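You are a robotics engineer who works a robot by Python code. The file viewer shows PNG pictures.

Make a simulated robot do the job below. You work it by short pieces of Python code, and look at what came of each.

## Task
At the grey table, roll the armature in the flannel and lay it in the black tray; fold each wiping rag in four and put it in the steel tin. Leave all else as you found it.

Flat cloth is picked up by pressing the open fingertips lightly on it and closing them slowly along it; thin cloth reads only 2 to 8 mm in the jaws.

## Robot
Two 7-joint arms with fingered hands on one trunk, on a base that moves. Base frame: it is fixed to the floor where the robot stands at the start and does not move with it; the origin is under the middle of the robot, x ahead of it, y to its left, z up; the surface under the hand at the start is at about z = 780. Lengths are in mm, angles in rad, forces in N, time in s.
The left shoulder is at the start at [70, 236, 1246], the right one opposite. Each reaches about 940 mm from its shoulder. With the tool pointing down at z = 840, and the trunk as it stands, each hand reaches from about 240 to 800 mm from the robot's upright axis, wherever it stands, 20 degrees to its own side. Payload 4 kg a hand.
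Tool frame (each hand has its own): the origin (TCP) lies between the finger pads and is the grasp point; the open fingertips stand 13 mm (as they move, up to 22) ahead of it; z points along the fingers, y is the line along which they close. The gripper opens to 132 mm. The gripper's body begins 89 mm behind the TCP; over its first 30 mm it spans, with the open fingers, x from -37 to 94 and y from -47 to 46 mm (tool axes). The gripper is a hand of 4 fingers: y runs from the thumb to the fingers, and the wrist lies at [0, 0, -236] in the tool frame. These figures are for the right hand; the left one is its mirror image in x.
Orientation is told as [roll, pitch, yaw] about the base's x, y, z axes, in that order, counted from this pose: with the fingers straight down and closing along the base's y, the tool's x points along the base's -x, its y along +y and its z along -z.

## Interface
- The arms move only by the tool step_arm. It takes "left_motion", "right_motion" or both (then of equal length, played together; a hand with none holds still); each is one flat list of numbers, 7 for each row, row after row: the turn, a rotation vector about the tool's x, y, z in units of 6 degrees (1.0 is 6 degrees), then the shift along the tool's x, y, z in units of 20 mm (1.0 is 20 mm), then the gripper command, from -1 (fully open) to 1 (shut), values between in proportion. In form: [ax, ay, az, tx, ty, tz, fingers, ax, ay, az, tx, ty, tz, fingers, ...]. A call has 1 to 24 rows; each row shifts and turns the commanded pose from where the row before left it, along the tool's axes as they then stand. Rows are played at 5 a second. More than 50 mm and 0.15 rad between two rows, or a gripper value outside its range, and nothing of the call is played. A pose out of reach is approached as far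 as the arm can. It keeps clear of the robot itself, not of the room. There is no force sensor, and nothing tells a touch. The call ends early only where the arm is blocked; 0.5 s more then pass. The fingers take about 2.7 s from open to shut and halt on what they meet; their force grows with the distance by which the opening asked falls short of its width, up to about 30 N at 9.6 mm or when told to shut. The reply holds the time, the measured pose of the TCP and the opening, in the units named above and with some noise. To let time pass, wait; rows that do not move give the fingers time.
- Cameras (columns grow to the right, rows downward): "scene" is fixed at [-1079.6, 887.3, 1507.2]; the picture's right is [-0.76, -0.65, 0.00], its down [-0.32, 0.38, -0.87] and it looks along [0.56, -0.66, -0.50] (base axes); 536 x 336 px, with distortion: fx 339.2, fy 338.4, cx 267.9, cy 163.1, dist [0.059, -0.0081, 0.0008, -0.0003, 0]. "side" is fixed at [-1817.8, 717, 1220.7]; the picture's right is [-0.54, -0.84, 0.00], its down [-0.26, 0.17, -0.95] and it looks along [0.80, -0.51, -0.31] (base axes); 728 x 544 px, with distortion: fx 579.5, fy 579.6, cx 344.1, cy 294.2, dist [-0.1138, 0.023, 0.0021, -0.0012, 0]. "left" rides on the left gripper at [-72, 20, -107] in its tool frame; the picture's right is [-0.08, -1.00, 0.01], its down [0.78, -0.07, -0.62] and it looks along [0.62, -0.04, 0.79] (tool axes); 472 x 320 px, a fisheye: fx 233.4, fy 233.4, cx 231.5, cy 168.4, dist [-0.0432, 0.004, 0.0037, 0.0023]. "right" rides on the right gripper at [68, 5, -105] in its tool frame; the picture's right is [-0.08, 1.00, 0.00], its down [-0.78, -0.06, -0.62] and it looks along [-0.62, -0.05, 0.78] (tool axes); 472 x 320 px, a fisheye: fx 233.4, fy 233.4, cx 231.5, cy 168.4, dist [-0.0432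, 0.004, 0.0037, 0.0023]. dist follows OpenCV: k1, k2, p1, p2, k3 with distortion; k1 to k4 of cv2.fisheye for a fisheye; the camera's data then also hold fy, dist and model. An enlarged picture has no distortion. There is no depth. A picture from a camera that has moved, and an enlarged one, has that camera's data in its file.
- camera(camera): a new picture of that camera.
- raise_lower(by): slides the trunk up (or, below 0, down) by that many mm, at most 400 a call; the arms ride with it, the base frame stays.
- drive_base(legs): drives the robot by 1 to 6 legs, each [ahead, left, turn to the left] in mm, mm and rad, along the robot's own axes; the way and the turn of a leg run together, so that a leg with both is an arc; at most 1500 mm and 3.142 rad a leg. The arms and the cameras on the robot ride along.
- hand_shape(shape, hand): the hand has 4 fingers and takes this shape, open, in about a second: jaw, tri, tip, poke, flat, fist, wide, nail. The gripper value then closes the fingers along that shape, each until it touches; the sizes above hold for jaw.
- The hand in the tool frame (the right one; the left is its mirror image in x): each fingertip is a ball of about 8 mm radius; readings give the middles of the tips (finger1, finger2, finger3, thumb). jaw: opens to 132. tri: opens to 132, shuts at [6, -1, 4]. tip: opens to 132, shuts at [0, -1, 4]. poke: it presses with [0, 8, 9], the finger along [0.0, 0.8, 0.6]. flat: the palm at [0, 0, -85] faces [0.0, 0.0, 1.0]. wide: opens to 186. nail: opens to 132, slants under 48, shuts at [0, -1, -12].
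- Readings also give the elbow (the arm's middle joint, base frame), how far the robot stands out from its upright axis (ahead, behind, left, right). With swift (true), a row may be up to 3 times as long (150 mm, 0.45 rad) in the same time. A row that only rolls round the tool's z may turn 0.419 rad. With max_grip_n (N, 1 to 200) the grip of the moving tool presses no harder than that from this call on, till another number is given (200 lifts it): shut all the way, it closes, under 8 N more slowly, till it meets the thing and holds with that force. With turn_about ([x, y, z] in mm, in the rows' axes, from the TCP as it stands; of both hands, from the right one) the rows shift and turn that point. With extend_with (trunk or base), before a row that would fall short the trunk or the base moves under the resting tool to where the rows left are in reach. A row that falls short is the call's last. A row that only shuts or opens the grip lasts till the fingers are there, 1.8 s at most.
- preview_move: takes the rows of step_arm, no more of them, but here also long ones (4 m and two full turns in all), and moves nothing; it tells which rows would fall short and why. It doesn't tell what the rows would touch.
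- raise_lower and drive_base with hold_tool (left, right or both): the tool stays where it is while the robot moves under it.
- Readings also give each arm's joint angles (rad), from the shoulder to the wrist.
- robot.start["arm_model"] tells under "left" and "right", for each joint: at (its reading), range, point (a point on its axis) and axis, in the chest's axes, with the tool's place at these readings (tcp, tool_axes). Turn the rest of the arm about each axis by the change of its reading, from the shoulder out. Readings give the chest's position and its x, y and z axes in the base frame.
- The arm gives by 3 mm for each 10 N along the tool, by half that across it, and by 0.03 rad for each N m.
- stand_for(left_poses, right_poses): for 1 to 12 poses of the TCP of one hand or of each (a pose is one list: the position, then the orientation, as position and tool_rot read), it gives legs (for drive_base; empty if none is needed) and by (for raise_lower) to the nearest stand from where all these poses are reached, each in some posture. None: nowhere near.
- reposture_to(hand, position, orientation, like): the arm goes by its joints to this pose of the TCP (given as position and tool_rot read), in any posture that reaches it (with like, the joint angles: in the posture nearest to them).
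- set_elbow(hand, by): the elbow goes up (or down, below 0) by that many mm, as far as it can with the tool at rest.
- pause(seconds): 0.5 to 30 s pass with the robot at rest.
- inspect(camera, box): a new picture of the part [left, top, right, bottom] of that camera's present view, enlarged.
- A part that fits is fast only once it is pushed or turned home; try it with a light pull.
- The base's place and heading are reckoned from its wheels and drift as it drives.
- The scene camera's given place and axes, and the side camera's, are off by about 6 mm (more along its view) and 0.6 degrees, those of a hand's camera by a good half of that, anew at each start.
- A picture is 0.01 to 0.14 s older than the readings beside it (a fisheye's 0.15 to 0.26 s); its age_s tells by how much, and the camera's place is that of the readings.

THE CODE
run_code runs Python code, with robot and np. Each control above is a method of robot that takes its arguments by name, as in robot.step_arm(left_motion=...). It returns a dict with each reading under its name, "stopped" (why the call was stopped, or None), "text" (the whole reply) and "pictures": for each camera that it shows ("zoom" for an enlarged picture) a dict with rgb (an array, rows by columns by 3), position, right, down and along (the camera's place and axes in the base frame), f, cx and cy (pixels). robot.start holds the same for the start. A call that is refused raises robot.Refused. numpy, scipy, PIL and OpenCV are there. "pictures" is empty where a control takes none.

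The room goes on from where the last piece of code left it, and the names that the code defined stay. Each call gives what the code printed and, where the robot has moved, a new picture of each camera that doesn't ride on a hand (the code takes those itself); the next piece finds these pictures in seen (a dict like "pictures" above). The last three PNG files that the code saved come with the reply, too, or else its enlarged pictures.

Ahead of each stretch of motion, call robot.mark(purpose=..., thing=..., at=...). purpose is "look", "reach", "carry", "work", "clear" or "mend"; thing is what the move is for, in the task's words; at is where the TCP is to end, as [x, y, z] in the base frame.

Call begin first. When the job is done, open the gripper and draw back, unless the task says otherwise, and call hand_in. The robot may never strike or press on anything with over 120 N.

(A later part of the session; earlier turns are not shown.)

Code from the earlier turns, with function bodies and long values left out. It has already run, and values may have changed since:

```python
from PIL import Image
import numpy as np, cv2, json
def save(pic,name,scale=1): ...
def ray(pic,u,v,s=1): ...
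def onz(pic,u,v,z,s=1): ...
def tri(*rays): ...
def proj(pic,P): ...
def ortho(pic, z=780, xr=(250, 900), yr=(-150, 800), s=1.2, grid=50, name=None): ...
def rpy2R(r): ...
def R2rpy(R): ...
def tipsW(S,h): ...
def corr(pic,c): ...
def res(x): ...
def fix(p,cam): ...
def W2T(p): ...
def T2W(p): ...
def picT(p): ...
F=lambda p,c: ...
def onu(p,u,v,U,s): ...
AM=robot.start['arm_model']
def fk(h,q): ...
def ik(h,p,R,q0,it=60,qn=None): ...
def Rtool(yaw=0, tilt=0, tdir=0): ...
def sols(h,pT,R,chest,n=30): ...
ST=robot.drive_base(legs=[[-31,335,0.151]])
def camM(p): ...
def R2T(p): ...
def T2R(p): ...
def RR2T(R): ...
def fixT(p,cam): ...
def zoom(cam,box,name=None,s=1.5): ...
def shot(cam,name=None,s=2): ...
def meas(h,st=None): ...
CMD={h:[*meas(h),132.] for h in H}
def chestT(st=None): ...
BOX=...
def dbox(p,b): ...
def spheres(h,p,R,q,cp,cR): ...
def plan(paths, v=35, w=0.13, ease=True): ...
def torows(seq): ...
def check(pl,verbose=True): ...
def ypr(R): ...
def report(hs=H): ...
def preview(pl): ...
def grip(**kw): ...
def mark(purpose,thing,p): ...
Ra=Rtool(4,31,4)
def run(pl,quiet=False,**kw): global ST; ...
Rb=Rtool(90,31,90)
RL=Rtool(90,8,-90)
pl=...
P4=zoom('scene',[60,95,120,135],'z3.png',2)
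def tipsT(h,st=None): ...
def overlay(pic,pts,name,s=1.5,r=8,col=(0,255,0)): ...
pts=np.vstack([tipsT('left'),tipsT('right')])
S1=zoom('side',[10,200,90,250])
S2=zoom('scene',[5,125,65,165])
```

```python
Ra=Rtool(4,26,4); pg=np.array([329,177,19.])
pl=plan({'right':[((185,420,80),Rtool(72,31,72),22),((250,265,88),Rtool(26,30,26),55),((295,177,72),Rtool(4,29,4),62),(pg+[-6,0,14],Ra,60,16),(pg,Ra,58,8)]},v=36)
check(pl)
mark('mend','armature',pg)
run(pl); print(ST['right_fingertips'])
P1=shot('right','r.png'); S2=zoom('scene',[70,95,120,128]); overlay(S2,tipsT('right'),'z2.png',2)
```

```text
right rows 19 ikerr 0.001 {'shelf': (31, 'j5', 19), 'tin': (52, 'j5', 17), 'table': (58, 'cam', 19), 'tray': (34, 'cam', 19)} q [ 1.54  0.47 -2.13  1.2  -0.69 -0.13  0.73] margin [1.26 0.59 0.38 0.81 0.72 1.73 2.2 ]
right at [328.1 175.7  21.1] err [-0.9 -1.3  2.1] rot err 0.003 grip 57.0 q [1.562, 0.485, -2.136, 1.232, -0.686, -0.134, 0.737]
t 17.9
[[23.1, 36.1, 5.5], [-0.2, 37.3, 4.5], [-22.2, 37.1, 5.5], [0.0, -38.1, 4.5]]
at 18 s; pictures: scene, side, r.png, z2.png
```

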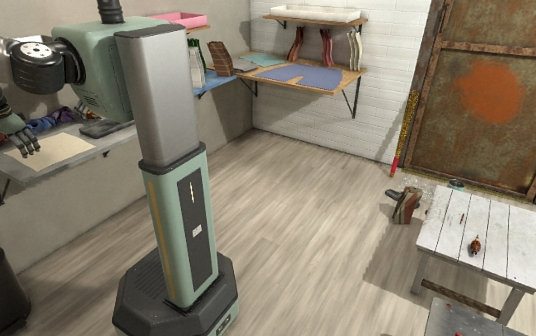

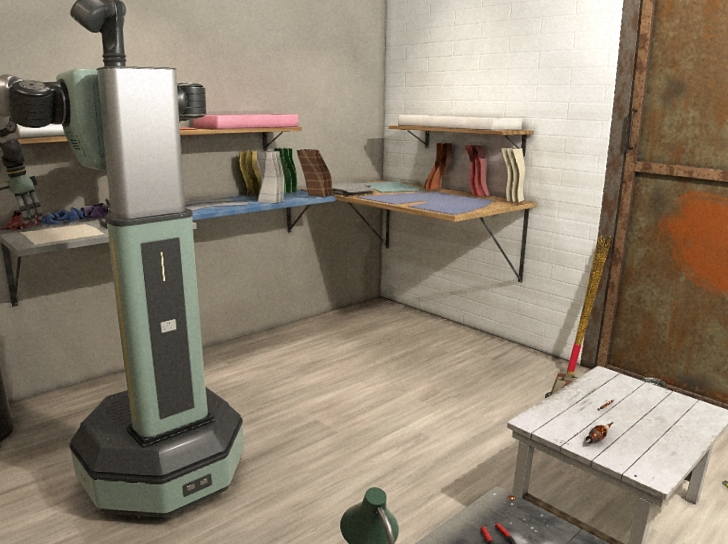

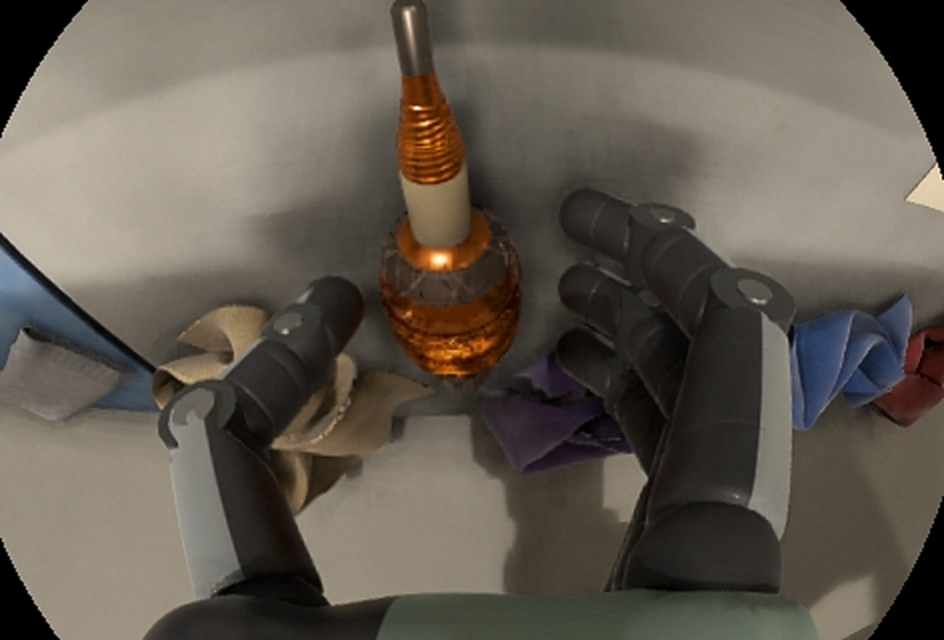

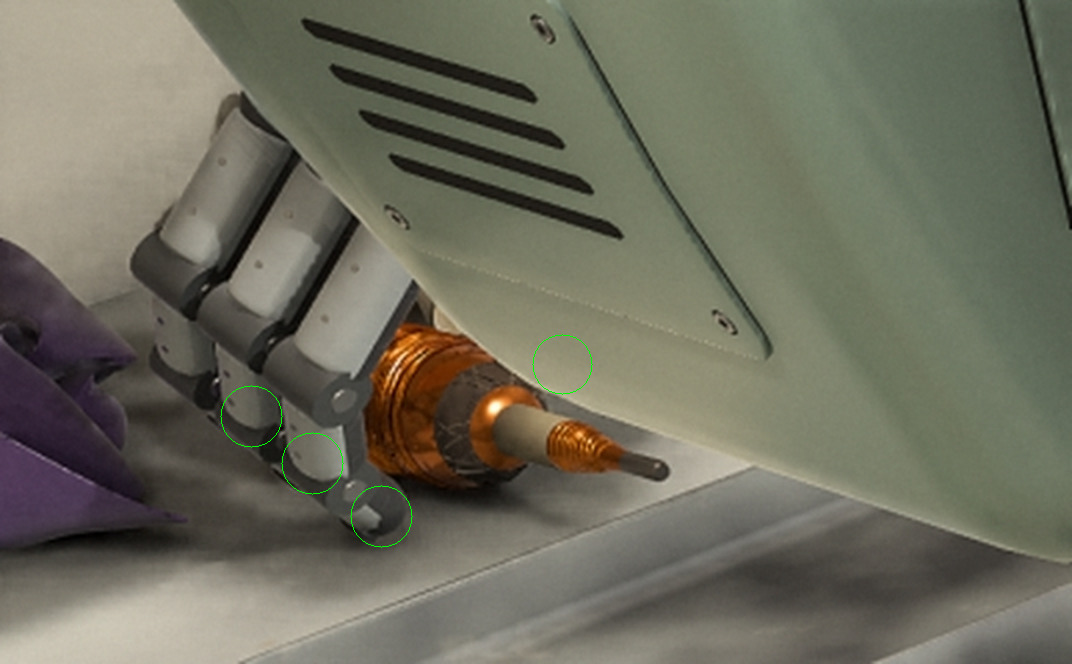

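```python
grip(right=0,force=200); print(ST['right_fingertips'])
mark('carry','armature',(147,489,30))
pl=plan({'right':[(pg+[-12,0,22],Ra,0,10)]}); check(pl); run(pl); print(ST['right_fingertips'])
P1=shot('right','r.png'); S2=zoom('scene',[70,95,120,128]); overlay(S2,tipsT('right'),'z2.png',2)
```

```text
right at [328.9 177.1  21. ] err [-0.1  0.1  2. ] rot err 0.005 grip 34.8 q [1.56, 0.483, -2.135, 1.232, -0.684, -0.134, 0.738]
t 19.6
[[23.2, 23.3, 5.1], [0.1, 24.9, 7.0], [-23.2, 18.8, 4.9], [-0.3, -31.1, 4.0]]
right rows 4 ikerr 0.000 {'shelf': (31, 'j5', 0), 'tin': (53, 'j5', 1), 'table': (58, 'cam', 0), 'tray': (34, 'cam', 0)} q [ 1.6   0.51 -2.13  1.31 -0.72 -0.16  0.76] margin [1.37 0.87 0.43 1.17 0.74 1.85 2.24]
right at [316.1 176.2  41.8] err [-0.9 -0.8  0.8] rot err 0.003 grip 18.9 q [1.607, 0.531, -2.121, 1.333, -0.73, -0.168, 0.763]
t 20.9
[[23.1, 11.7, 4.1], [-0.7, 14.6, 3.9], [-22.8, 10.2, 4.4], [0.3, -13.5, 0.8]]
at 22 s; pictures: scene, side, r.png, z2.png
```

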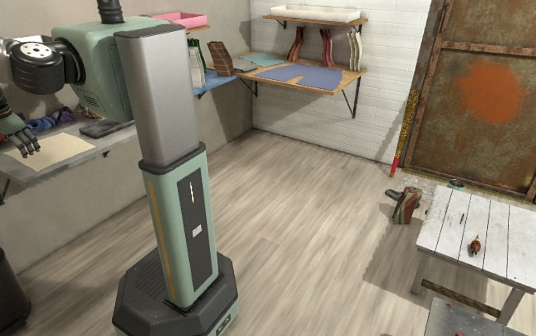

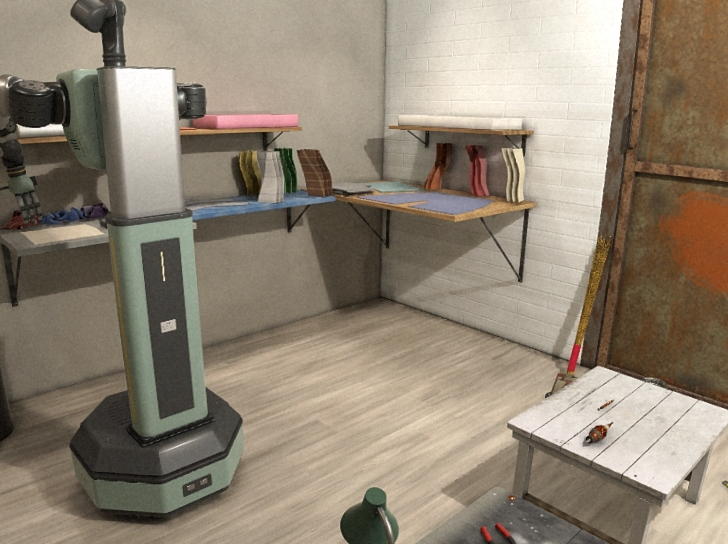

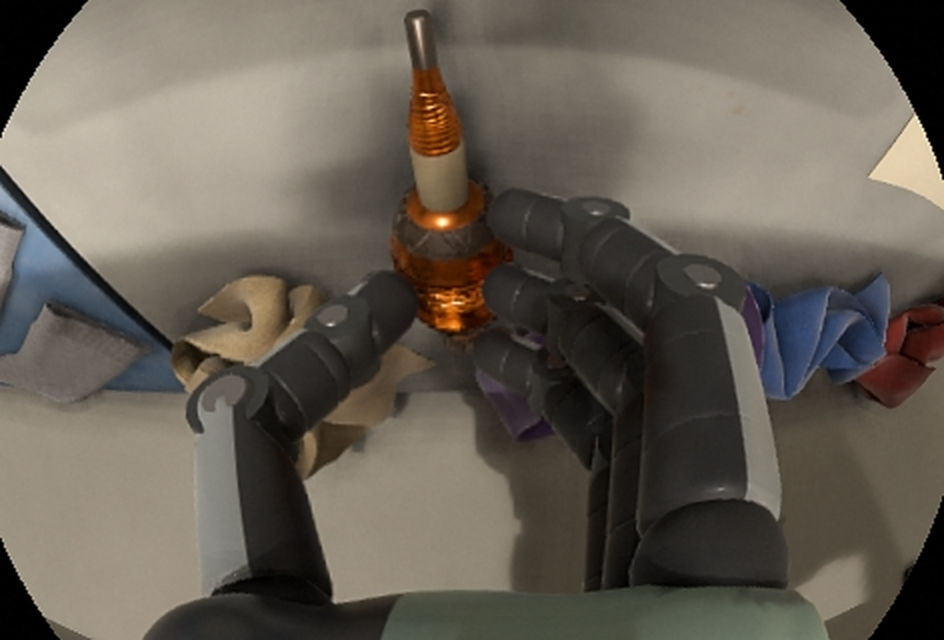

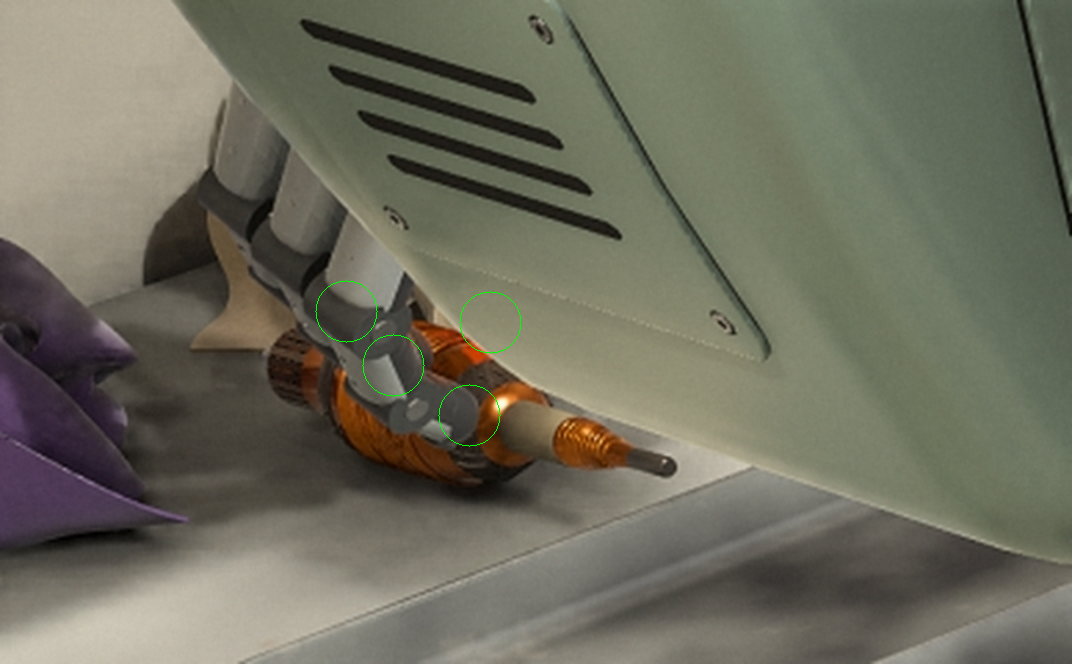

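```python
cp,cR=chestT()
def selfmotion(h,p,R,q,dz,steps=40):
    out=[]; q=np.array(q,float); sgn=np.sign(dz); prev=None; lo,hi=np.array(AM[h]['range']).T
    for i in range(steps):
        pp,RR,pts,axs=fk(h,q); J=np.vstack([np.cross(axs,pp-pts).T/300,axs.T]); n=np.linalg.svd(J)[2][-1]
        if prev is None:
            if (fk(h,q+0.01*n)[2][3][2]-pts[3][2])*sgn<0: n=-n
        elif n@prev<0: n=-n
        prev=n; q,e=ik(h,cR.T@(p-cp),cR.T@R,q+0.2*n); out.append((q.copy(),e))
    return out
def clear(h,p,R,q,b='shelf'): return min((round(dbox(c,BOX[b])-r),n) for n,c,r in spheres(h,p,R,q,cp,cR))
q0=np.array(ST['right_joint angles']); print(R2T(ST['right_elbow']))
for q,e in selfmotion('right',CMD['right'][0],CMD['right'][1],q0,-1,30)[::2]:
    s=''
    for tl in (6,12):
        Rv=Rtool(4,tl,4); pv=np.array([331,177,15.]); q2,e2=ik('right',cR.T@(pv-cp),cR.T@Rv,q)
        s+=' | %s e%.3f q56 %s'%(clear('right',pv,Rv,q2),e2,q2[4:].round(2))
    print(q.round(2),(fk('right',q)[2][3]@cR.T+cp).round(),s)
```

```text
[-17.89  10.45 461.8 ]
[ 1.53  0.55 -1.98  1.29 -0.8  -0.21  0.68] [-20.   6. 440.]  | (-28, 'j5') e0.000 q56 [-1.03  0.57  0.47] | (-29, 'j5') e0.000 q56 [-0.97  0.18  0.54]
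[ 1.38  0.59 -1.69  1.26 -0.91 -0.33  0.53] [-31.  -4. 403.]  | (-27, 'j5') e0.000 q56 [-1.03  0.59  0.45] | (-36, 'j5') e0.000 q56 [-1.09 -0.    0.35]
[ 1.22  0.59 -1.4   1.24 -1.01 -0.47  0.38] [-43.  -6. 365.]  | (-27, 'j5') e0.000 q56 [-1.03  0.58  0.45] | (-36, 'j5') e0.000 q56 [-1.17 -0.22  0.18]
[ 1.06  0.56 -1.11  1.22 -1.08 -0.62  0.23] [-55.   0. 328.]  | (-7, 'j5') e0.000 q56 [-1.04 -0.94 -0.54] | (-29, 'j5') e0.000 q56 [-1.21 -0.45  0.02]
[ 0.92  0.5  -0.83  1.2  -1.13 -0.78  0.07] [-67.  15. 292.]  | (-5, 'j5') e0.001 q56 [-1.04 -0.96 -0.54] | (-18, 'j5') e0.000 q56 [-1.21 -0.69 -0.13]
[ 0.8   0.42 -0.56  1.2  -1.14 -0.96 -0.11] [-80.  37. 259.]  | (12, 'j5') e0.000 q56 [-0.98 -1.19 -0.64] | (-1, 'j5') e0.000 q56 [-1.17 -0.93 -0.28]
[ 0.7   0.31 -0.31  1.21 -1.1  -1.13 -0.33] [-93.  65. 230.]  | (9, 'j5') e0.000 q56 [-0.99 -1.16 -0.62] | (19, 'j5') e0.001 q56 [-1.09 -1.15 -0.47]
[ 0.62  0.21 -0.13  1.25 -0.97 -1.26 -0.59] [-107.   95.  208.]  | (25, 'j5') e0.000 q56 [-0.87 -1.34 -0.78] | (38, 'wrist') e0.000 q56 [-0.94 -1.32 -0.69]
[ 0.57  0.12 -0.03  1.3  -0.76 -1.35 -0.87] [-120.  121.  192.]  | (34, 'wrist') e0.000 q56 [-0.68 -1.45 -0.99] | (38, 'wrist') e0.000 q56 [-0.72 -1.42 -0.94]
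[ 0.53  0.06  0.01  1.34 -0.5  -1.4  -1.15] [-130.  142.  182.]  | (34, 'wrist') e0.000 q56 [-0.45 -1.51 -1.22] | (38, 'wrist') e0.000 q56 [-0.47 -1.47 -1.19]
[ 0.5   0.01  0.02  1.37 -0.22 -1.42 -1.43] [-137.  159.  177.]  | (34, 'wrist') e0.001 q56 [-0.19 -1.53 -1.45] | (38, 'wrist') e0.000 q56 [-0.2  -1.5  -1.44]
[ 0.5  -0.04  0.01  1.37  0.06 -1.42 -1.71] [-138.  175.  176.]  | (34, 'wrist') e0.001 q56 [ 0.07 -1.54 -1.68] | (38, 'wrist') e0.000 q56 [ 0.07 -1.5  -1.69]
[ 0.51 -0.08  0.01  1.36  0.35 -1.41 -1.98] [-134.  190.  180.]  | (34, 'wrist') e0.000 q56 [ 0.33 -1.52 -1.92] | (38, 'wrist') e0.000 q56 [ 0.35 -1.49 -1.94]
[ 0.55 -0.14  0.03  1.33  0.62 -1.38 -2.26] [-126.  209.  188.]  | (34, 'wrist') e0.000 q56 [ 0.58 -1.48 -2.15] | (38, 'wrist') e0.000 q56 [ 0.61 -1.45 -2.19]
[ 0.6  -0.21  0.1   1.28  0.86 -1.32 -2.55] [-115.  231.  202.]  | (31, 'j5') e0.000 q56 [ 0.79 -1.39 -2.37] | (38, 'wrist') e0.000 q56 [ 0.85 -1.37 -2.45]
at 22 s; pictures: none, as the robot has not moved
```

```python
mark('mend','armature',(331,177,14))
grip(right=60)
ST=robot.set_elbow(hand='right',by=-255); print(ST['stopped'],[l for l in ST['text'].split('\n') if l.split(':')[0] not in robot.start]); report(['right']); print(R2T(ST['right_elbow']),R2T(ST['chest position']))
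P1=shot('right')
P2=zoom('right',[150,0,310,200],'z1.png',1.6)
Rv=Rtool(4,6,4); pv=np.array([331,176,14.5])
pl=plan({'right':[((324,176,30),Rtool(4,12,4),60,14),(pv,Rv,58,8)]},w=0.1); check(pl)
```

```text
right at [316.3 176.   41.4] err [-0.7 -1.   0.4] rot err 0.003 grip 59.7 q [1.606, 0.531, -2.121, 1.333, -0.73, -0.168, 0.763]
t 22.6
None []
right at [316.1 175.1  40.9] err [-0.9 -1.9 -0.1] rot err 0.005 grip 60.3 q [0.628, 0.22, -0.136, 1.257, -1.026, -1.255, -0.529]
[-107.4    91.09  210.  ] [-397.58  398.74  466.6 ]
right rows 6 ikerr 0.001 {'shelf': (23, 'j5', 5), 'tin': (47, 'wrist', 3), 'tray': (56, 'cam', 0)} q [ 1.01  0.11 -0.15  0.51 -0.88 -1.32 -0.77] margin [1.79 0.51 2.41 0.47 0.39 0.64 2.24]
at 26 s; pictures: scene, side, z1.png
```

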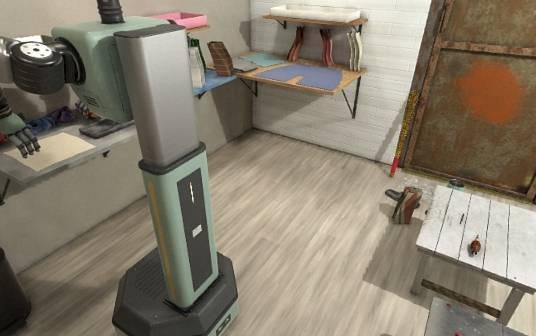

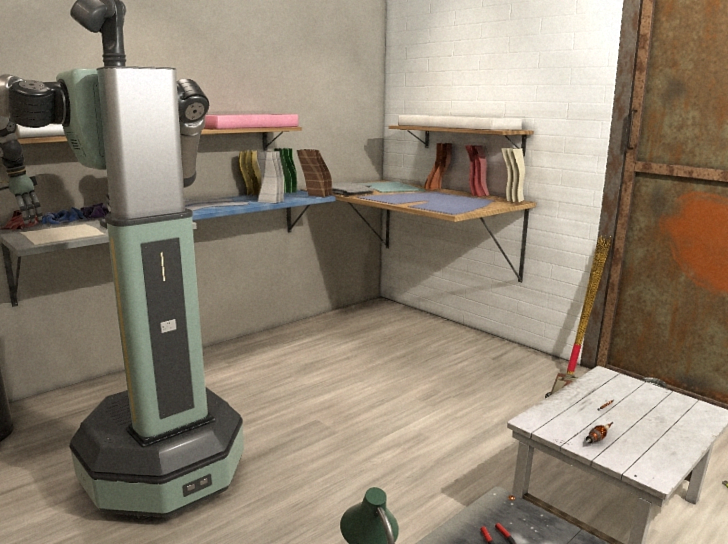

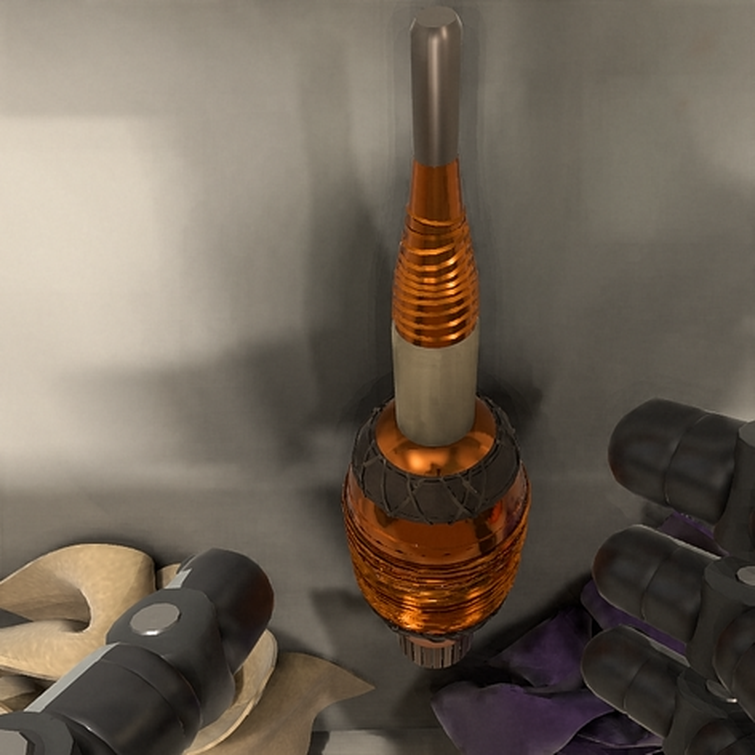

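```python
print(onz(P2,436,520,20,1.6),onz(P2,436,20,20,1.6),onz(P2,435,420,20,1.6))
Rv=Rtool(3,8,3); pv=np.array([329,176,15.])
pl=plan({'right':[((324,176,30),Rtool(4,14,4),60,14),(pv,Rv,58,8)]},w=0.1); check(pl); run(pl)
grip(right=0); print(ST['right_fingertips'])
P1=shot('right','r.png')
print(clear('right',*meas('right'),np.array(ST['right_joint angles'])))
```

```text
[321.47 178.32  20.  ] [242.31 173.03  20.  ] [294.44 176.34  20.  ]
right rows 6 ikerr 0.001 {'shelf': (25, 'wrist', 3), 'tin': (49, 'wrist', 3), 'tray': (56, 'cam', 0)} q [ 0.96  0.12 -0.14  0.62 -0.93 -1.33 -0.69] margin [1.79 0.52 2.41 0.58 0.4  0.66 2.31]
right at [327.4 175.2  14.9] err [-1.6 -0.8 -0.1] rot err 0.004 grip 59.1 q [0.932, 0.129, -0.119, 0.668, -0.981, -1.351, -0.66]
t 28.0
right at [327.7 175.7  15.4] err [-1.3 -0.3  0.4] rot err 0.005 grip 30.6 q [0.932, 0.127, -0.119, 0.668, -0.981, -1.351, -0.66]
t 29.7
[[22.8, 17.4, 6.0], [-0.8, 23.4, 5.3], [-22.8, 22.9, 5.7], [0.1, -28.6, 4.1]]
(29, 'j5')
at 30 s; pictures: scene, side, r.png
```

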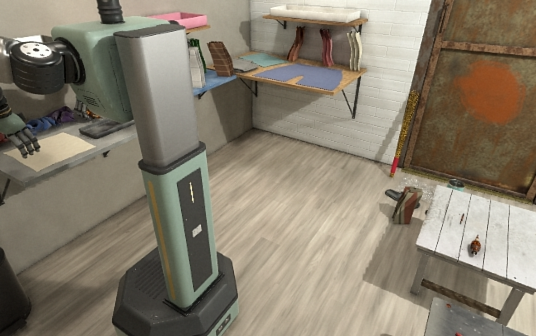

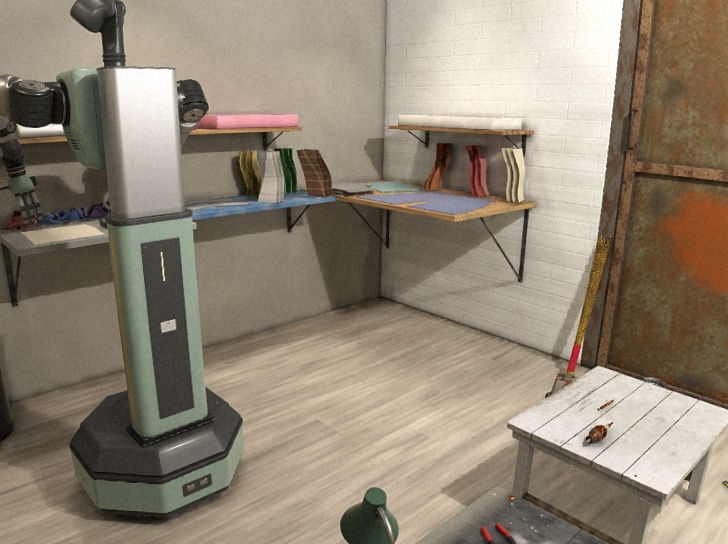

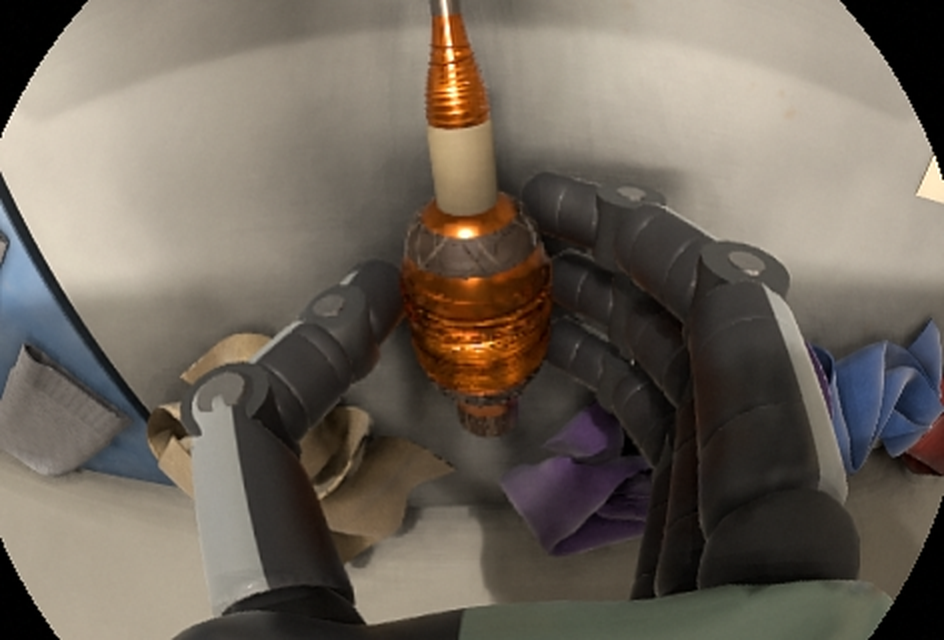

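```python
mark('carry','armature',(147,489,17))
pl=plan({'right':[(pv+[-5,0,10],Rv,0,8),(pv+[-22,3,22],Rv,0,12)]}); check(pl); run(pl); print(ST['right_fingertips'])
P1=shot('right','r.png')
Rb=Rtool(90,8,90)
pl=plan({'right':[((255,215,45),Rtool(12,8,12),0,22),((190,330,52),Rtool(45,8,45),0),((152,450,48),Rtool(82,8,82),0),((147,488,30),Rb,0,20),((147,488,18),Rb,0,8)]},v=28,w=0.11); check(pl)
```

```text
right rows 5 ikerr 0.000 {'shelf': (13, 'wrist', 5), 'tin': (36, 'wrist', 5)} q [ 0.89  0.09  0.01  0.79 -1.16 -1.49 -0.53] margin [2.01 0.5  2.42 0.58 0.31 0.51 2.31]
right at [305.3 178.7  37.3] err [-1.7 -0.3  0.3] rot err 0.006 grip 30.0 q [0.869, 0.087, 0.047, 0.827, -1.215, -1.524, -0.501]
t 31.1
[[23.2, 15.7, 5.6], [-0.1, 21.8, 5.3], [-22.7, 21.7, 4.6], [-0.3, -26.3, 3.0]]
right rows 19 ikerr 0.000 {'shelf': (12, 'wrist', 1), 'tin': (33, 'wrist', 2)} q [ 0.44 -0.37 -0.29  1.28 -0.34 -1.78 -2.39] margin [1.57 0.02 2.15 0.76 0.07 0.04 0.61]
at 31 s; pictures: scene, side, r.png
```

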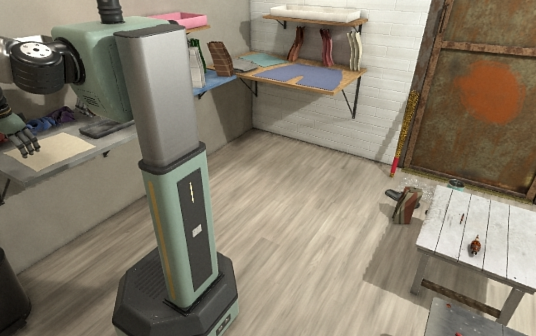

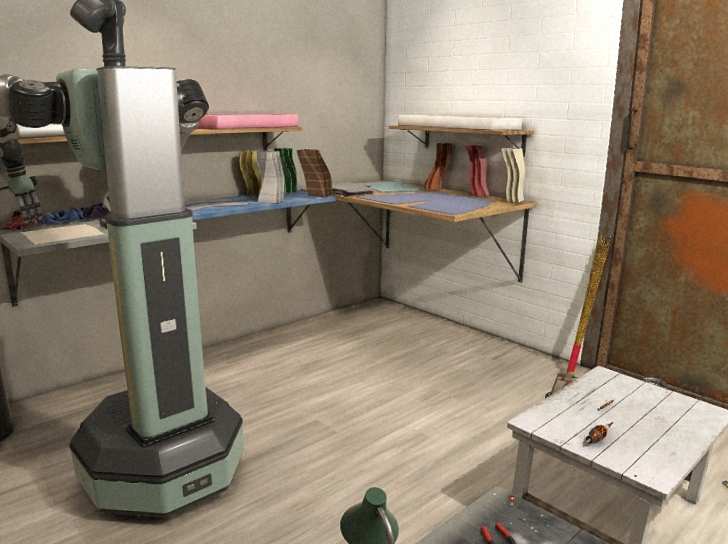

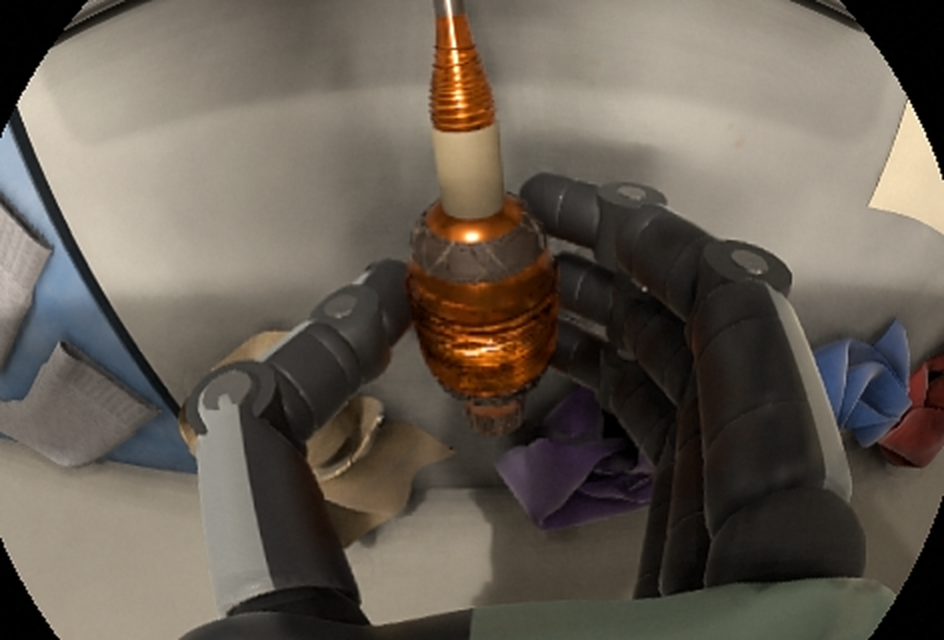

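```python
pl=plan({'right':[((250,200,42),Rtool(8,10,8),0,20),((190,310,52),Rtool(40,9,40),0),((152,440,48),Rtool(80,8,80),0),((147,488,30),Rb,0,20),((147,488,19),Rb,0,8)]},v=28,w=0.11); check(pl); preview(pl)
q=np.array(ST['right_joint angles'])
for p,R,g in pl['right']:
    q,e=ik('right',cR.T@(p-cp),cR.T@R,q); print(q.round(2),(fk('right',q)[2][3]@cR.T+cp).round(),clear('right',p,R,q))
```

```text
right rows 20 ikerr 0.001 {'shelf': (13, 'wrist', 0), 'tin': (36, 'wrist', 0)} q [ 0.44 -0.37 -0.29  1.28 -0.33 -1.78 -2.39] margin [1.56 0.02 2.08 0.76 0.03 0.04 0.61]
every row is in reach
[ 0.89  0.09  0.    0.79 -1.16 -1.49 -0.53] [-43. 129. 273.] (13, 'wrist')
[ 0.85  0.08  0.05  0.85 -1.23 -1.54 -0.48] [-50. 133. 262.] (13, 'wrist')
[ 0.79  0.02  0.17  0.96 -1.39 -1.64 -0.41] [-63. 149. 245.] (19, 'wrist')
[ 0.72 -0.08  0.32  1.1  -1.39 -1.79 -0.53] [-81. 181. 224.] (29, 'wrist')
[ 0.67 -0.17  0.4   1.2  -1.39 -1.88 -0.63] [-95. 207. 214.] (39, 'wrist')
[ 0.65 -0.25  0.48  1.26 -1.43 -1.96 -0.72] [-103.  233.  213.] (47, 'wrist')
[ 0.6  -0.29  0.43  1.36 -1.31 -1.96 -0.92] [-120.  250.  204.] (55, 'wrist')
[ 0.55 -0.33  0.38  1.42 -1.2  -1.96 -1.11] [-134.  264.  198.] (61, 'wrist')
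[ 0.5  -0.34  0.29  1.47 -1.06 -1.95 -1.3 ] [-148.  271.  191.] (66, 'wrist')
[ 0.46 -0.34  0.2   1.5  -0.91 -1.94 -1.48] [-159.  273.  185.] (70, 'wrist')
[ 0.45 -0.38  0.19  1.5  -0.94 -1.95 -1.53] [-162.  284.  187.] (75, 'wrist')
[ 0.43 -0.38  0.12  1.5  -0.84 -1.94 -1.67] [-168.  286.  184.] (78, 'wrist')
[ 0.42 -0.38  0.05  1.5  -0.76 -1.93 -1.81] [-172.  288.  183.] (81, 'wrist')
[ 0.41 -0.38 -0.01  1.49 -0.68 -1.92 -1.94] [-175.  290.  183.] (83, 'wrist')
[ 0.41 -0.38 -0.07  1.47 -0.61 -1.91 -2.05] [-175.  292.  183.] (84, 'wrist')
[ 0.41 -0.38 -0.13  1.44 -0.54 -1.9  -2.15] [-174.  294.  185.] (85, 'wrist')
[ 0.43 -0.38 -0.19  1.4  -0.46 -1.88 -2.25] [-172.  296.  187.] (86, 'wrist')
[ 0.44 -0.38 -0.26  1.35 -0.36 -1.84 -2.36] [-168.  298.  190.] (89, 'wrist')
[ 0.45 -0.38 -0.29  1.3  -0.32 -1.81 -2.4 ] [-166.  299.  192.] (93, 'wrist')
[ 0.45 -0.37 -0.29  1.29 -0.32 -1.79 -2.4 ] [-166.  297.  191.] (96, 'wrist')
[ 0.45 -0.37 -0.29  1.28 -0.32 -1.78 -2.4 ] [-166.  296.  190.] (98, 'wrist')
at 31 s; pictures: scene, side
```

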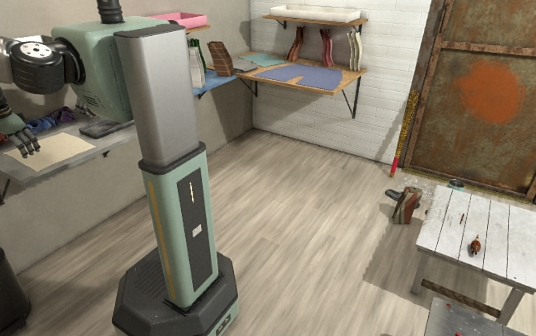

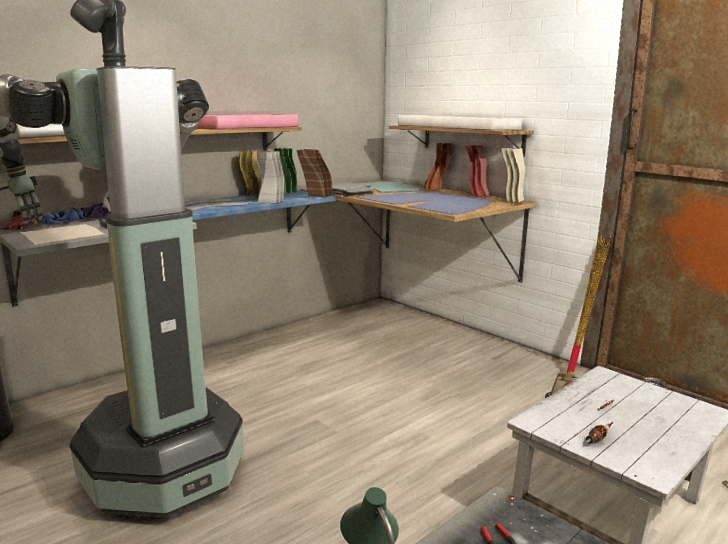

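```python
run(pl); print(ST['right_fingertips'],R2T(ST['right_elbow']))
P1=shot('right','r.png'); P2=shot('left','l.png'); S1=zoom('side',[10,200,110,255],'z1.png',1.3)
```

```text
!! stopped in row 1 (right hand): the arm was blocked; the commanded pose is now the measured one ['stopped in row 1 (right hand): the arm was blocked; the commanded pose is now the measured one']
right at [293.7 173.6  22.4] err [ 146.7 -314.4    3.4] rot err 1.524 grip 30.0 q [0.956, 0.176, -0.223, 0.695, -1.363, -1.281, -0.241]
Traceback (most recent call last):
  File "code28", line 2, in <module>
    run(pl); print(ST['right_fingertips'],R2T(ST['right_elbow']))
    ~~~^^^^
  File "code17", line 16, in run
    raise RuntimeError('stopped')
RuntimeError: stopped
at 32 s; pictures: scene, side
```

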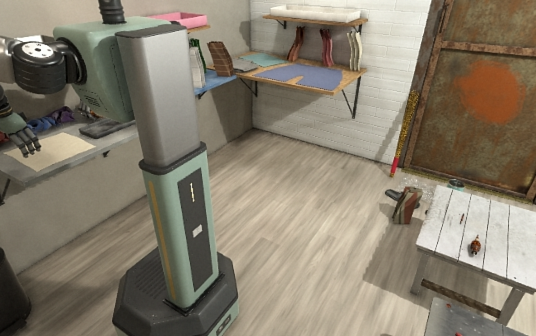

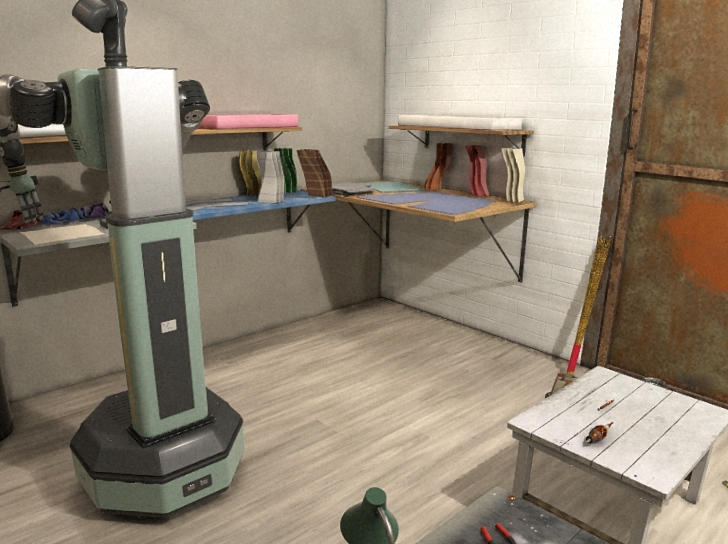

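```python
print(ST['text'])
cp,cR=chestT(); print(cp,cR)
q=np.array(ST['right_joint angles']); p,R=meas('right'); print(p,ypr(R))
for n,c,r in spheres('right',p,R,q,cp,cR): print(n,c.round(),round(dbox(c,BOX['shelf'])-r))
P1=shot('right','r.png'); S2=zoom('scene',[60,85,130,128]); overlay(S2,tipsT('right'),'z2.png',2); P2=shot('left','l.png')
```

```text
time: 32.4
left_position: [365.1, 588.9, 876.3]
left_tool_rot: [-0.002, 0.135, 1.71]
left_grip_width: 50.1
left_shape: jaw
left_fingertips: [[-22.7, 32.4, 5.0], [-0.8, 33.2, 5.0], [22.2, 33.1, 5.0], [-0.2, -34.4, 3.2]]
left_joint angles: [-1.124, 2.433, 0.759, 2.07, -0.843, 0.105, -0.321]
left_elbow: [205.0, 815.0, 1345.0]
right_position: [663.8, 205.4, 801.4]
right_tool_rot: [-0.004, -0.115, 0.192]
right_grip_width: 30.0
right_shape: jaw
right_fingertips: [[23.2, 15.7, 5.6], [-0.1, 21.8, 5.3], [-22.7, 21.7, 4.6], [-0.3, -26.3, 3.0]]
right_joint angles: [0.956, 0.176, -0.223, 0.695, -1.363, -1.281, -0.241]
right_elbow: [348.1, 94.0, 1073.0]
right joints allow a turn about the tool's z of: [6.109, -3.142]
trunk travel left (down, up): [-723.0, 217.0]
robot x, y, heading: [-58.3, 329.0, 0.143]
stands out: [730.0, 290.0, 520.0, 360.0]
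chest position: [-54.0, 325.8, 1245.1]
chest axes: [[0.9896, 0.1439, -0.0031], [-0.1439, 0.9896, 0.0017], [0.0033, -0.0013, 1.0]]
stopped in row 1 (right hand): the arm was blocked; the commanded pose is now the measured one
[-399.26  396.25  466.1 ] [[ 1.  0.  0.]
 [-0.  1. -0.]
 [-0.  0.  1.]]
[293.69 173.64  22.4 ] ('z', [0.11, 0.0, -0.99], 'y', [-0.05, 1.0, -0.0])
palm [280. 173. 137.] 149
cam [210. 178. 118.] 198
neck [274. 173. 191.] 103
wrist [267. 173. 257.] 27
j5 [246.  98. 280.] 12
fore [175. 100. 283.] 57
fore [105. 101. 286.] 121
fore [ 35. 103. 289.] 189
elbow [-36. 105. 293.] 248
at 32 s; pictures: r.png, z2.png, l.png
```

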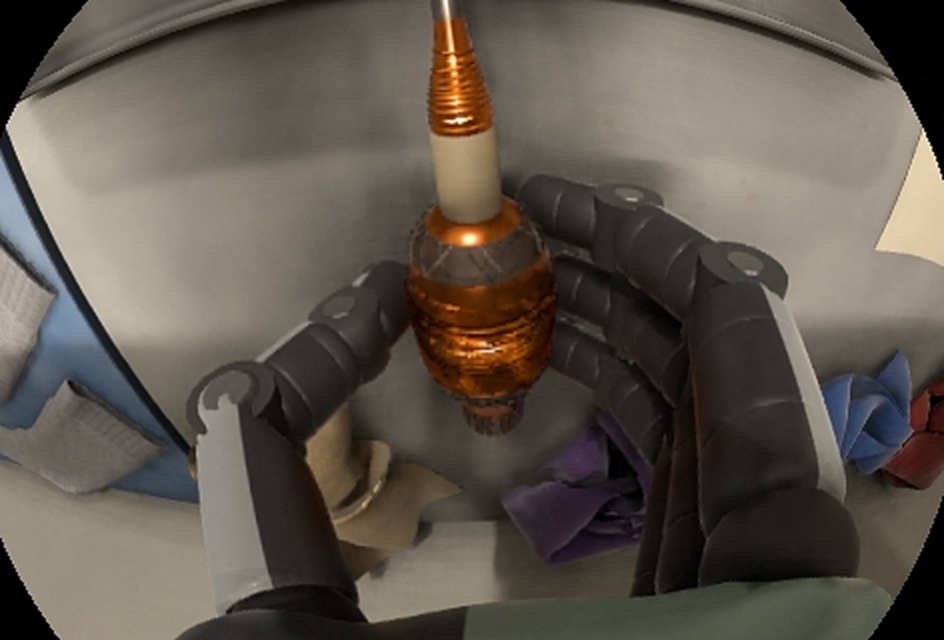

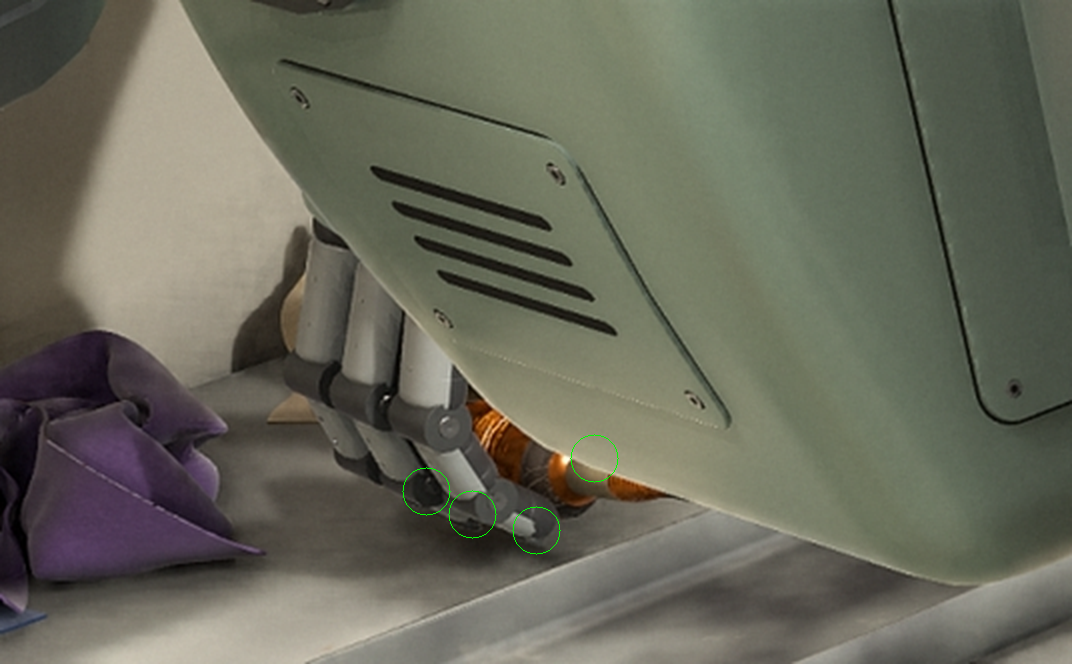

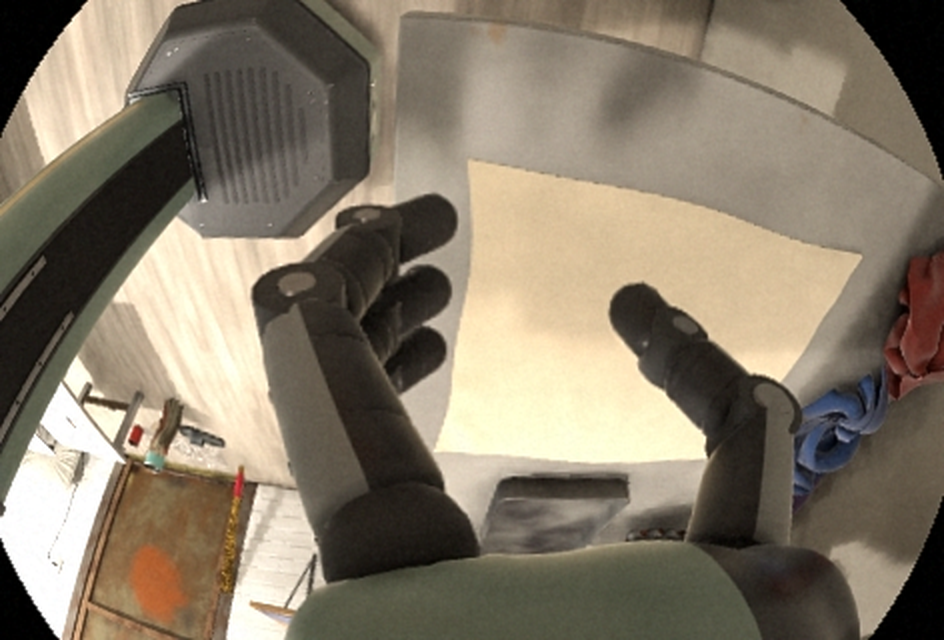

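```python
print('fnl',onz(P2,469,159,1.8,2),'(30.9,601.4)  ffl',onz(P2,862,255,2,2),'(294.5,594.7) fnr',onz(P2,436,451,2.7,2),'(28.3,353.6)')
CMD['left'][0],CMD['left'][1]=meas('left')
def trace(h,pl,q=None):
    q=np.array(ST[h+'_joint angles']) if q is None else q; cp,cR=chestT()
    for p,R,g in pl[h]:
        q,e=ik(h,cR.T@(p-cp),cR.T@R,q); print(p.round(),q.round(2),(fk(h,q)[2][3]@cR.T+cp).round(),clear(h,p,R,q),'%.3f'%e)
pl=plan({'right':[((280,174,30),Rtool(3,8,3),0,10),((232,174,46),Rtool(3,8,3),0,16)]}); trace('right',pl)
for q,e in selfmotion('right',CMD['right'][0],CMD['right'][1],np.array(ST['right_joint angles']),-1,8): print(q.round(2),(fk('right',q)[2][3]@cR.T+cp).round(),e.round(3))
```

```text
fnl [ 31.62 599.93   1.8 ] (30.9,601.4)  ffl [290.13 589.36   2.  ] (294.5,594.7) fnr [ 25.34 358.53   2.7 ] (28.3,353.6)
[294. 174.  22.] [ 0.97  0.17 -0.24  0.67 -1.33 -1.27 -0.27] [-34. 107. 295.] (12, 'j5') 0.001
[291. 174.  24.] [ 0.95  0.18 -0.22  0.71 -1.37 -1.28 -0.24] [-37. 105. 291.] (13, 'j5') 0.001
[282. 174.  29.] [ 0.84  0.09  0.05  0.86 -1.36 -1.53 -0.36] [-56. 126. 258.] (24, 'wrist') 0.000
[271. 174.  34.] [ 0.78  0.01  0.22  0.97 -1.35 -1.69 -0.46] [-69. 149. 239.] (24, 'wrist') 0.001
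[257. 174.  39.] [ 0.73 -0.07  0.35  1.08 -1.35 -1.82 -0.54] [-81. 174. 226.] (27, 'wrist') 0.000
[240. 174.  44.] [ 0.7  -0.16  0.48  1.18 -1.4  -1.95 -0.58] [-91. 201. 219.] (35, 'wrist') 0.000
[232. 174.  46.] [ 0.65 -0.18  0.46  1.28 -1.28 -1.95 -0.7 ] [-104.  208.  208.] (40, 'wrist') 0.000
[ 0.93  0.14 -0.13  0.71 -1.28 -1.38 -0.36] [-40. 114. 283.] 0.0
[ 0.88  0.11 -0.03  0.76 -1.21 -1.47 -0.46] [-47. 122. 271.] 0.0
[ 0.84  0.08  0.04  0.82 -1.12 -1.53 -0.58] [-54. 130. 259.] 0.0
[ 0.81  0.06  0.08  0.88 -1.   -1.58 -0.71] [-62. 138. 248.] 0.0
[ 0.77  0.03  0.09  0.94 -0.88 -1.61 -0.84] [-69. 144. 239.] 0.0
[ 0.74  0.02  0.09  0.99 -0.74 -1.63 -0.97] [-76. 150. 231.] 0.0
[ 0.72  0.01  0.08  1.03 -0.59 -1.64 -1.1 ] [-81. 154. 226.] 0.0
[ 0.7   0.    0.06  1.06 -0.45 -1.65 -1.22] [-85. 157. 221.] 0.0
at 32 s; pictures: none, as the robot has not moved
```

```python
mark('mend','armature',(232,174,48))
ST=robot.set_elbow(hand='right',by=-50); print(ST['stopped']); report(['right']); print(R2T(ST['right_elbow']))
pl=plan({'right':[((282,174,31),Rtool(3,8,3),0,10),((236,174,47),Rtool(3,8,3),0,16)]}); trace('right',pl)
if ST['stopped'] is None and R2T(ST['right_elbow'])[2]<260:
    run(pl); print(ST['right_fingertips'],R2T(ST['right_elbow']))
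P1=shot('right','r.png')
```

```text
None
right at [296.1 176.8  24.1] err [2.4 3.2 1.7] rot err 0.007 grip 30.0 q [0.796, 0.044, 0.112, 0.916, -1.04, -1.606, -0.693]
[-63.16 144.37 244.2 ]
[294. 174.  22.] [ 0.8   0.05  0.09  0.89 -1.03 -1.59 -0.7 ] [-61. 140. 246.] (27, 'wrist') 0.001
[291. 174.  25.] [ 0.79  0.04  0.12  0.93 -1.05 -1.61 -0.69] [-65. 142. 241.] (25, 'wrist') 0.000
[283. 174.  30.] [ 0.75  0.02  0.17  1.   -1.1  -1.66 -0.67] [-72. 150. 232.] (23, 'wrist') 0.000
[273. 174.  35.] [ 0.73 -0.02  0.24  1.06 -1.15 -1.73 -0.67] [-78. 161. 225.] (22, 'wrist') 0.000
[260. 174.  40.] [ 0.7  -0.08  0.33  1.14 -1.2  -1.82 -0.68] [-87. 178. 217.] (24, 'wrist') 0.000
[244. 174.  45.] [ 0.67 -0.14  0.42  1.23 -1.24 -1.9  -0.71] [-96. 198. 210.] (31, 'wrist') 0.000
[236. 174.  47.] [ 0.65 -0.17  0.45  1.28 -1.25 -1.94 -0.73] [-101.  208.  207.] (36, 'wrist') 0.000
right at [239.1 175.6  48.9] err [3.1 1.6 1.9] rot err 0.008 grip 30.0 q [0.628, -0.171, 0.428, 1.321, -1.166, -1.923, -0.801]
t 35.9
[[23.2, 15.7, 5.6], [-0.1, 21.8, 5.3], [-22.7, 21.7, 4.6], [-0.3, -26.3, 3.0]] [-107.16  209.29  204.2 ]
at 36 s; pictures: scene, side, r.png
```

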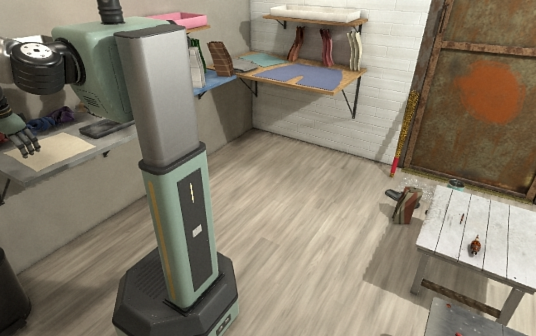

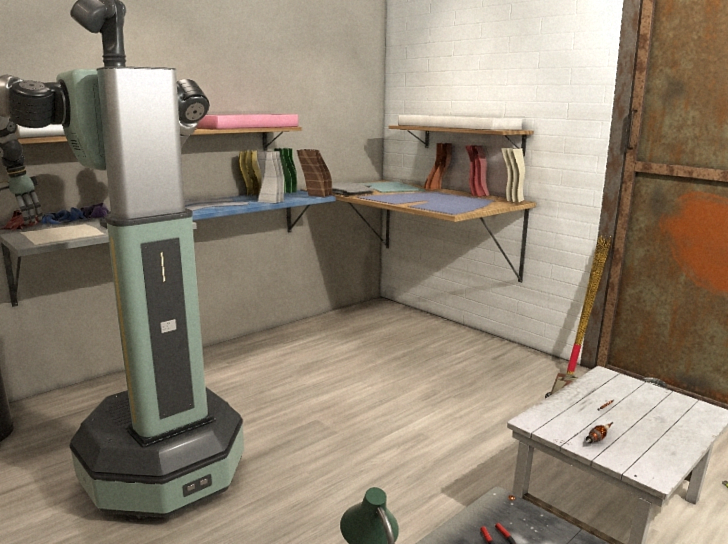

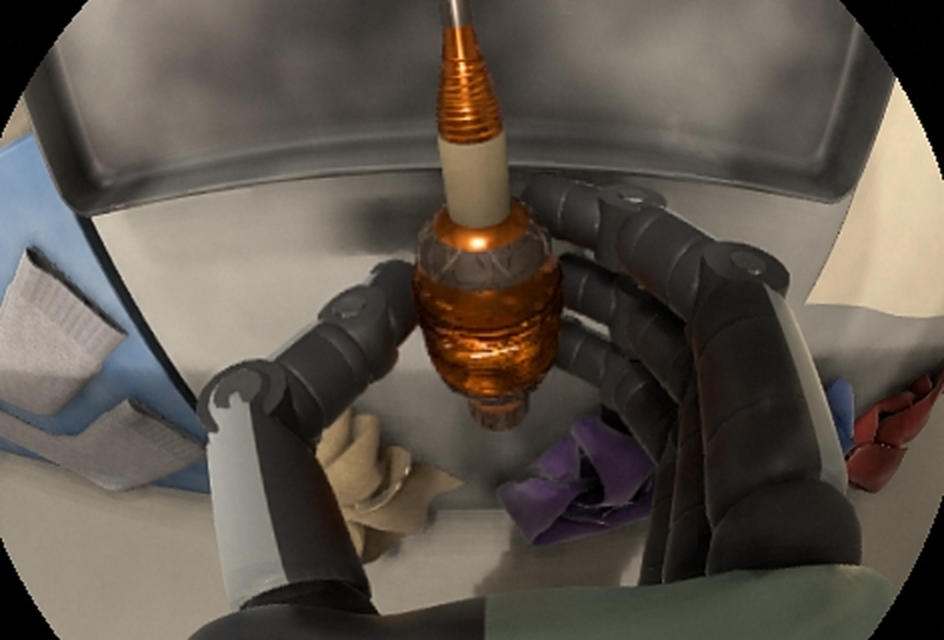

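```python
def sync(h): p,R=meas(h); CMD[h][0]=p+[0.7,0.5,-0.5]; CMD[h][1]=R
sync('right')
mark('carry','armature',(147,488,17))
pl=plan({'right':[((205,215,60),Rtool(12,8,12),0,20),((172,320,62),Rtool(44,8,44),0),((150,440,52),Rtool(81,8,81),0),((147,488,30),Rb,0,18)]},v=28,w=0.11); check(pl)
run(pl); print(ST['right_fingertips'],R2T(ST['right_elbow']))
P1=shot('right','r.png'); P2=shot('left','l.png'); S1=zoom('side',[10,200,110,255]); overlay(S1,np.vstack([tipsT('left'),tipsT('right')]),'z1.png',1.4)
```

```text
right rows 18 ikerr 0.000 {'shelf': (33, 'wrist', 0), 'tin': (53, 'wrist', 0)} q [ 0.45 -0.38 -0.29  1.3  -0.31 -1.81 -2.41] margin [1.55 0.02 2.14 0.92 0.29 0.02 0.59]
!! None ["right hand out of reach, approached as far as the arm can: row 14 (row 14: the arm would meet the robot's body; short by 10.0 mm and 0.052 rad)"]
right at [152.1 423.1  54.4] err [  5.1 -64.9  24.4] rot err 0.239 grip 30.0 q [0.459, -0.19, -0.518, 1.504, 0.503, -1.929, -2.822]
t 41.4
[[23.8, 14.8, 6.0], [-0.1, 21.8, 5.3], [-22.7, 21.7, 4.6], [-0.3, -26.3, 3.0]] [-159.12  243.14  174.  ]
at 41 s; pictures: scene, side, r.png, l.png, z1.png
```

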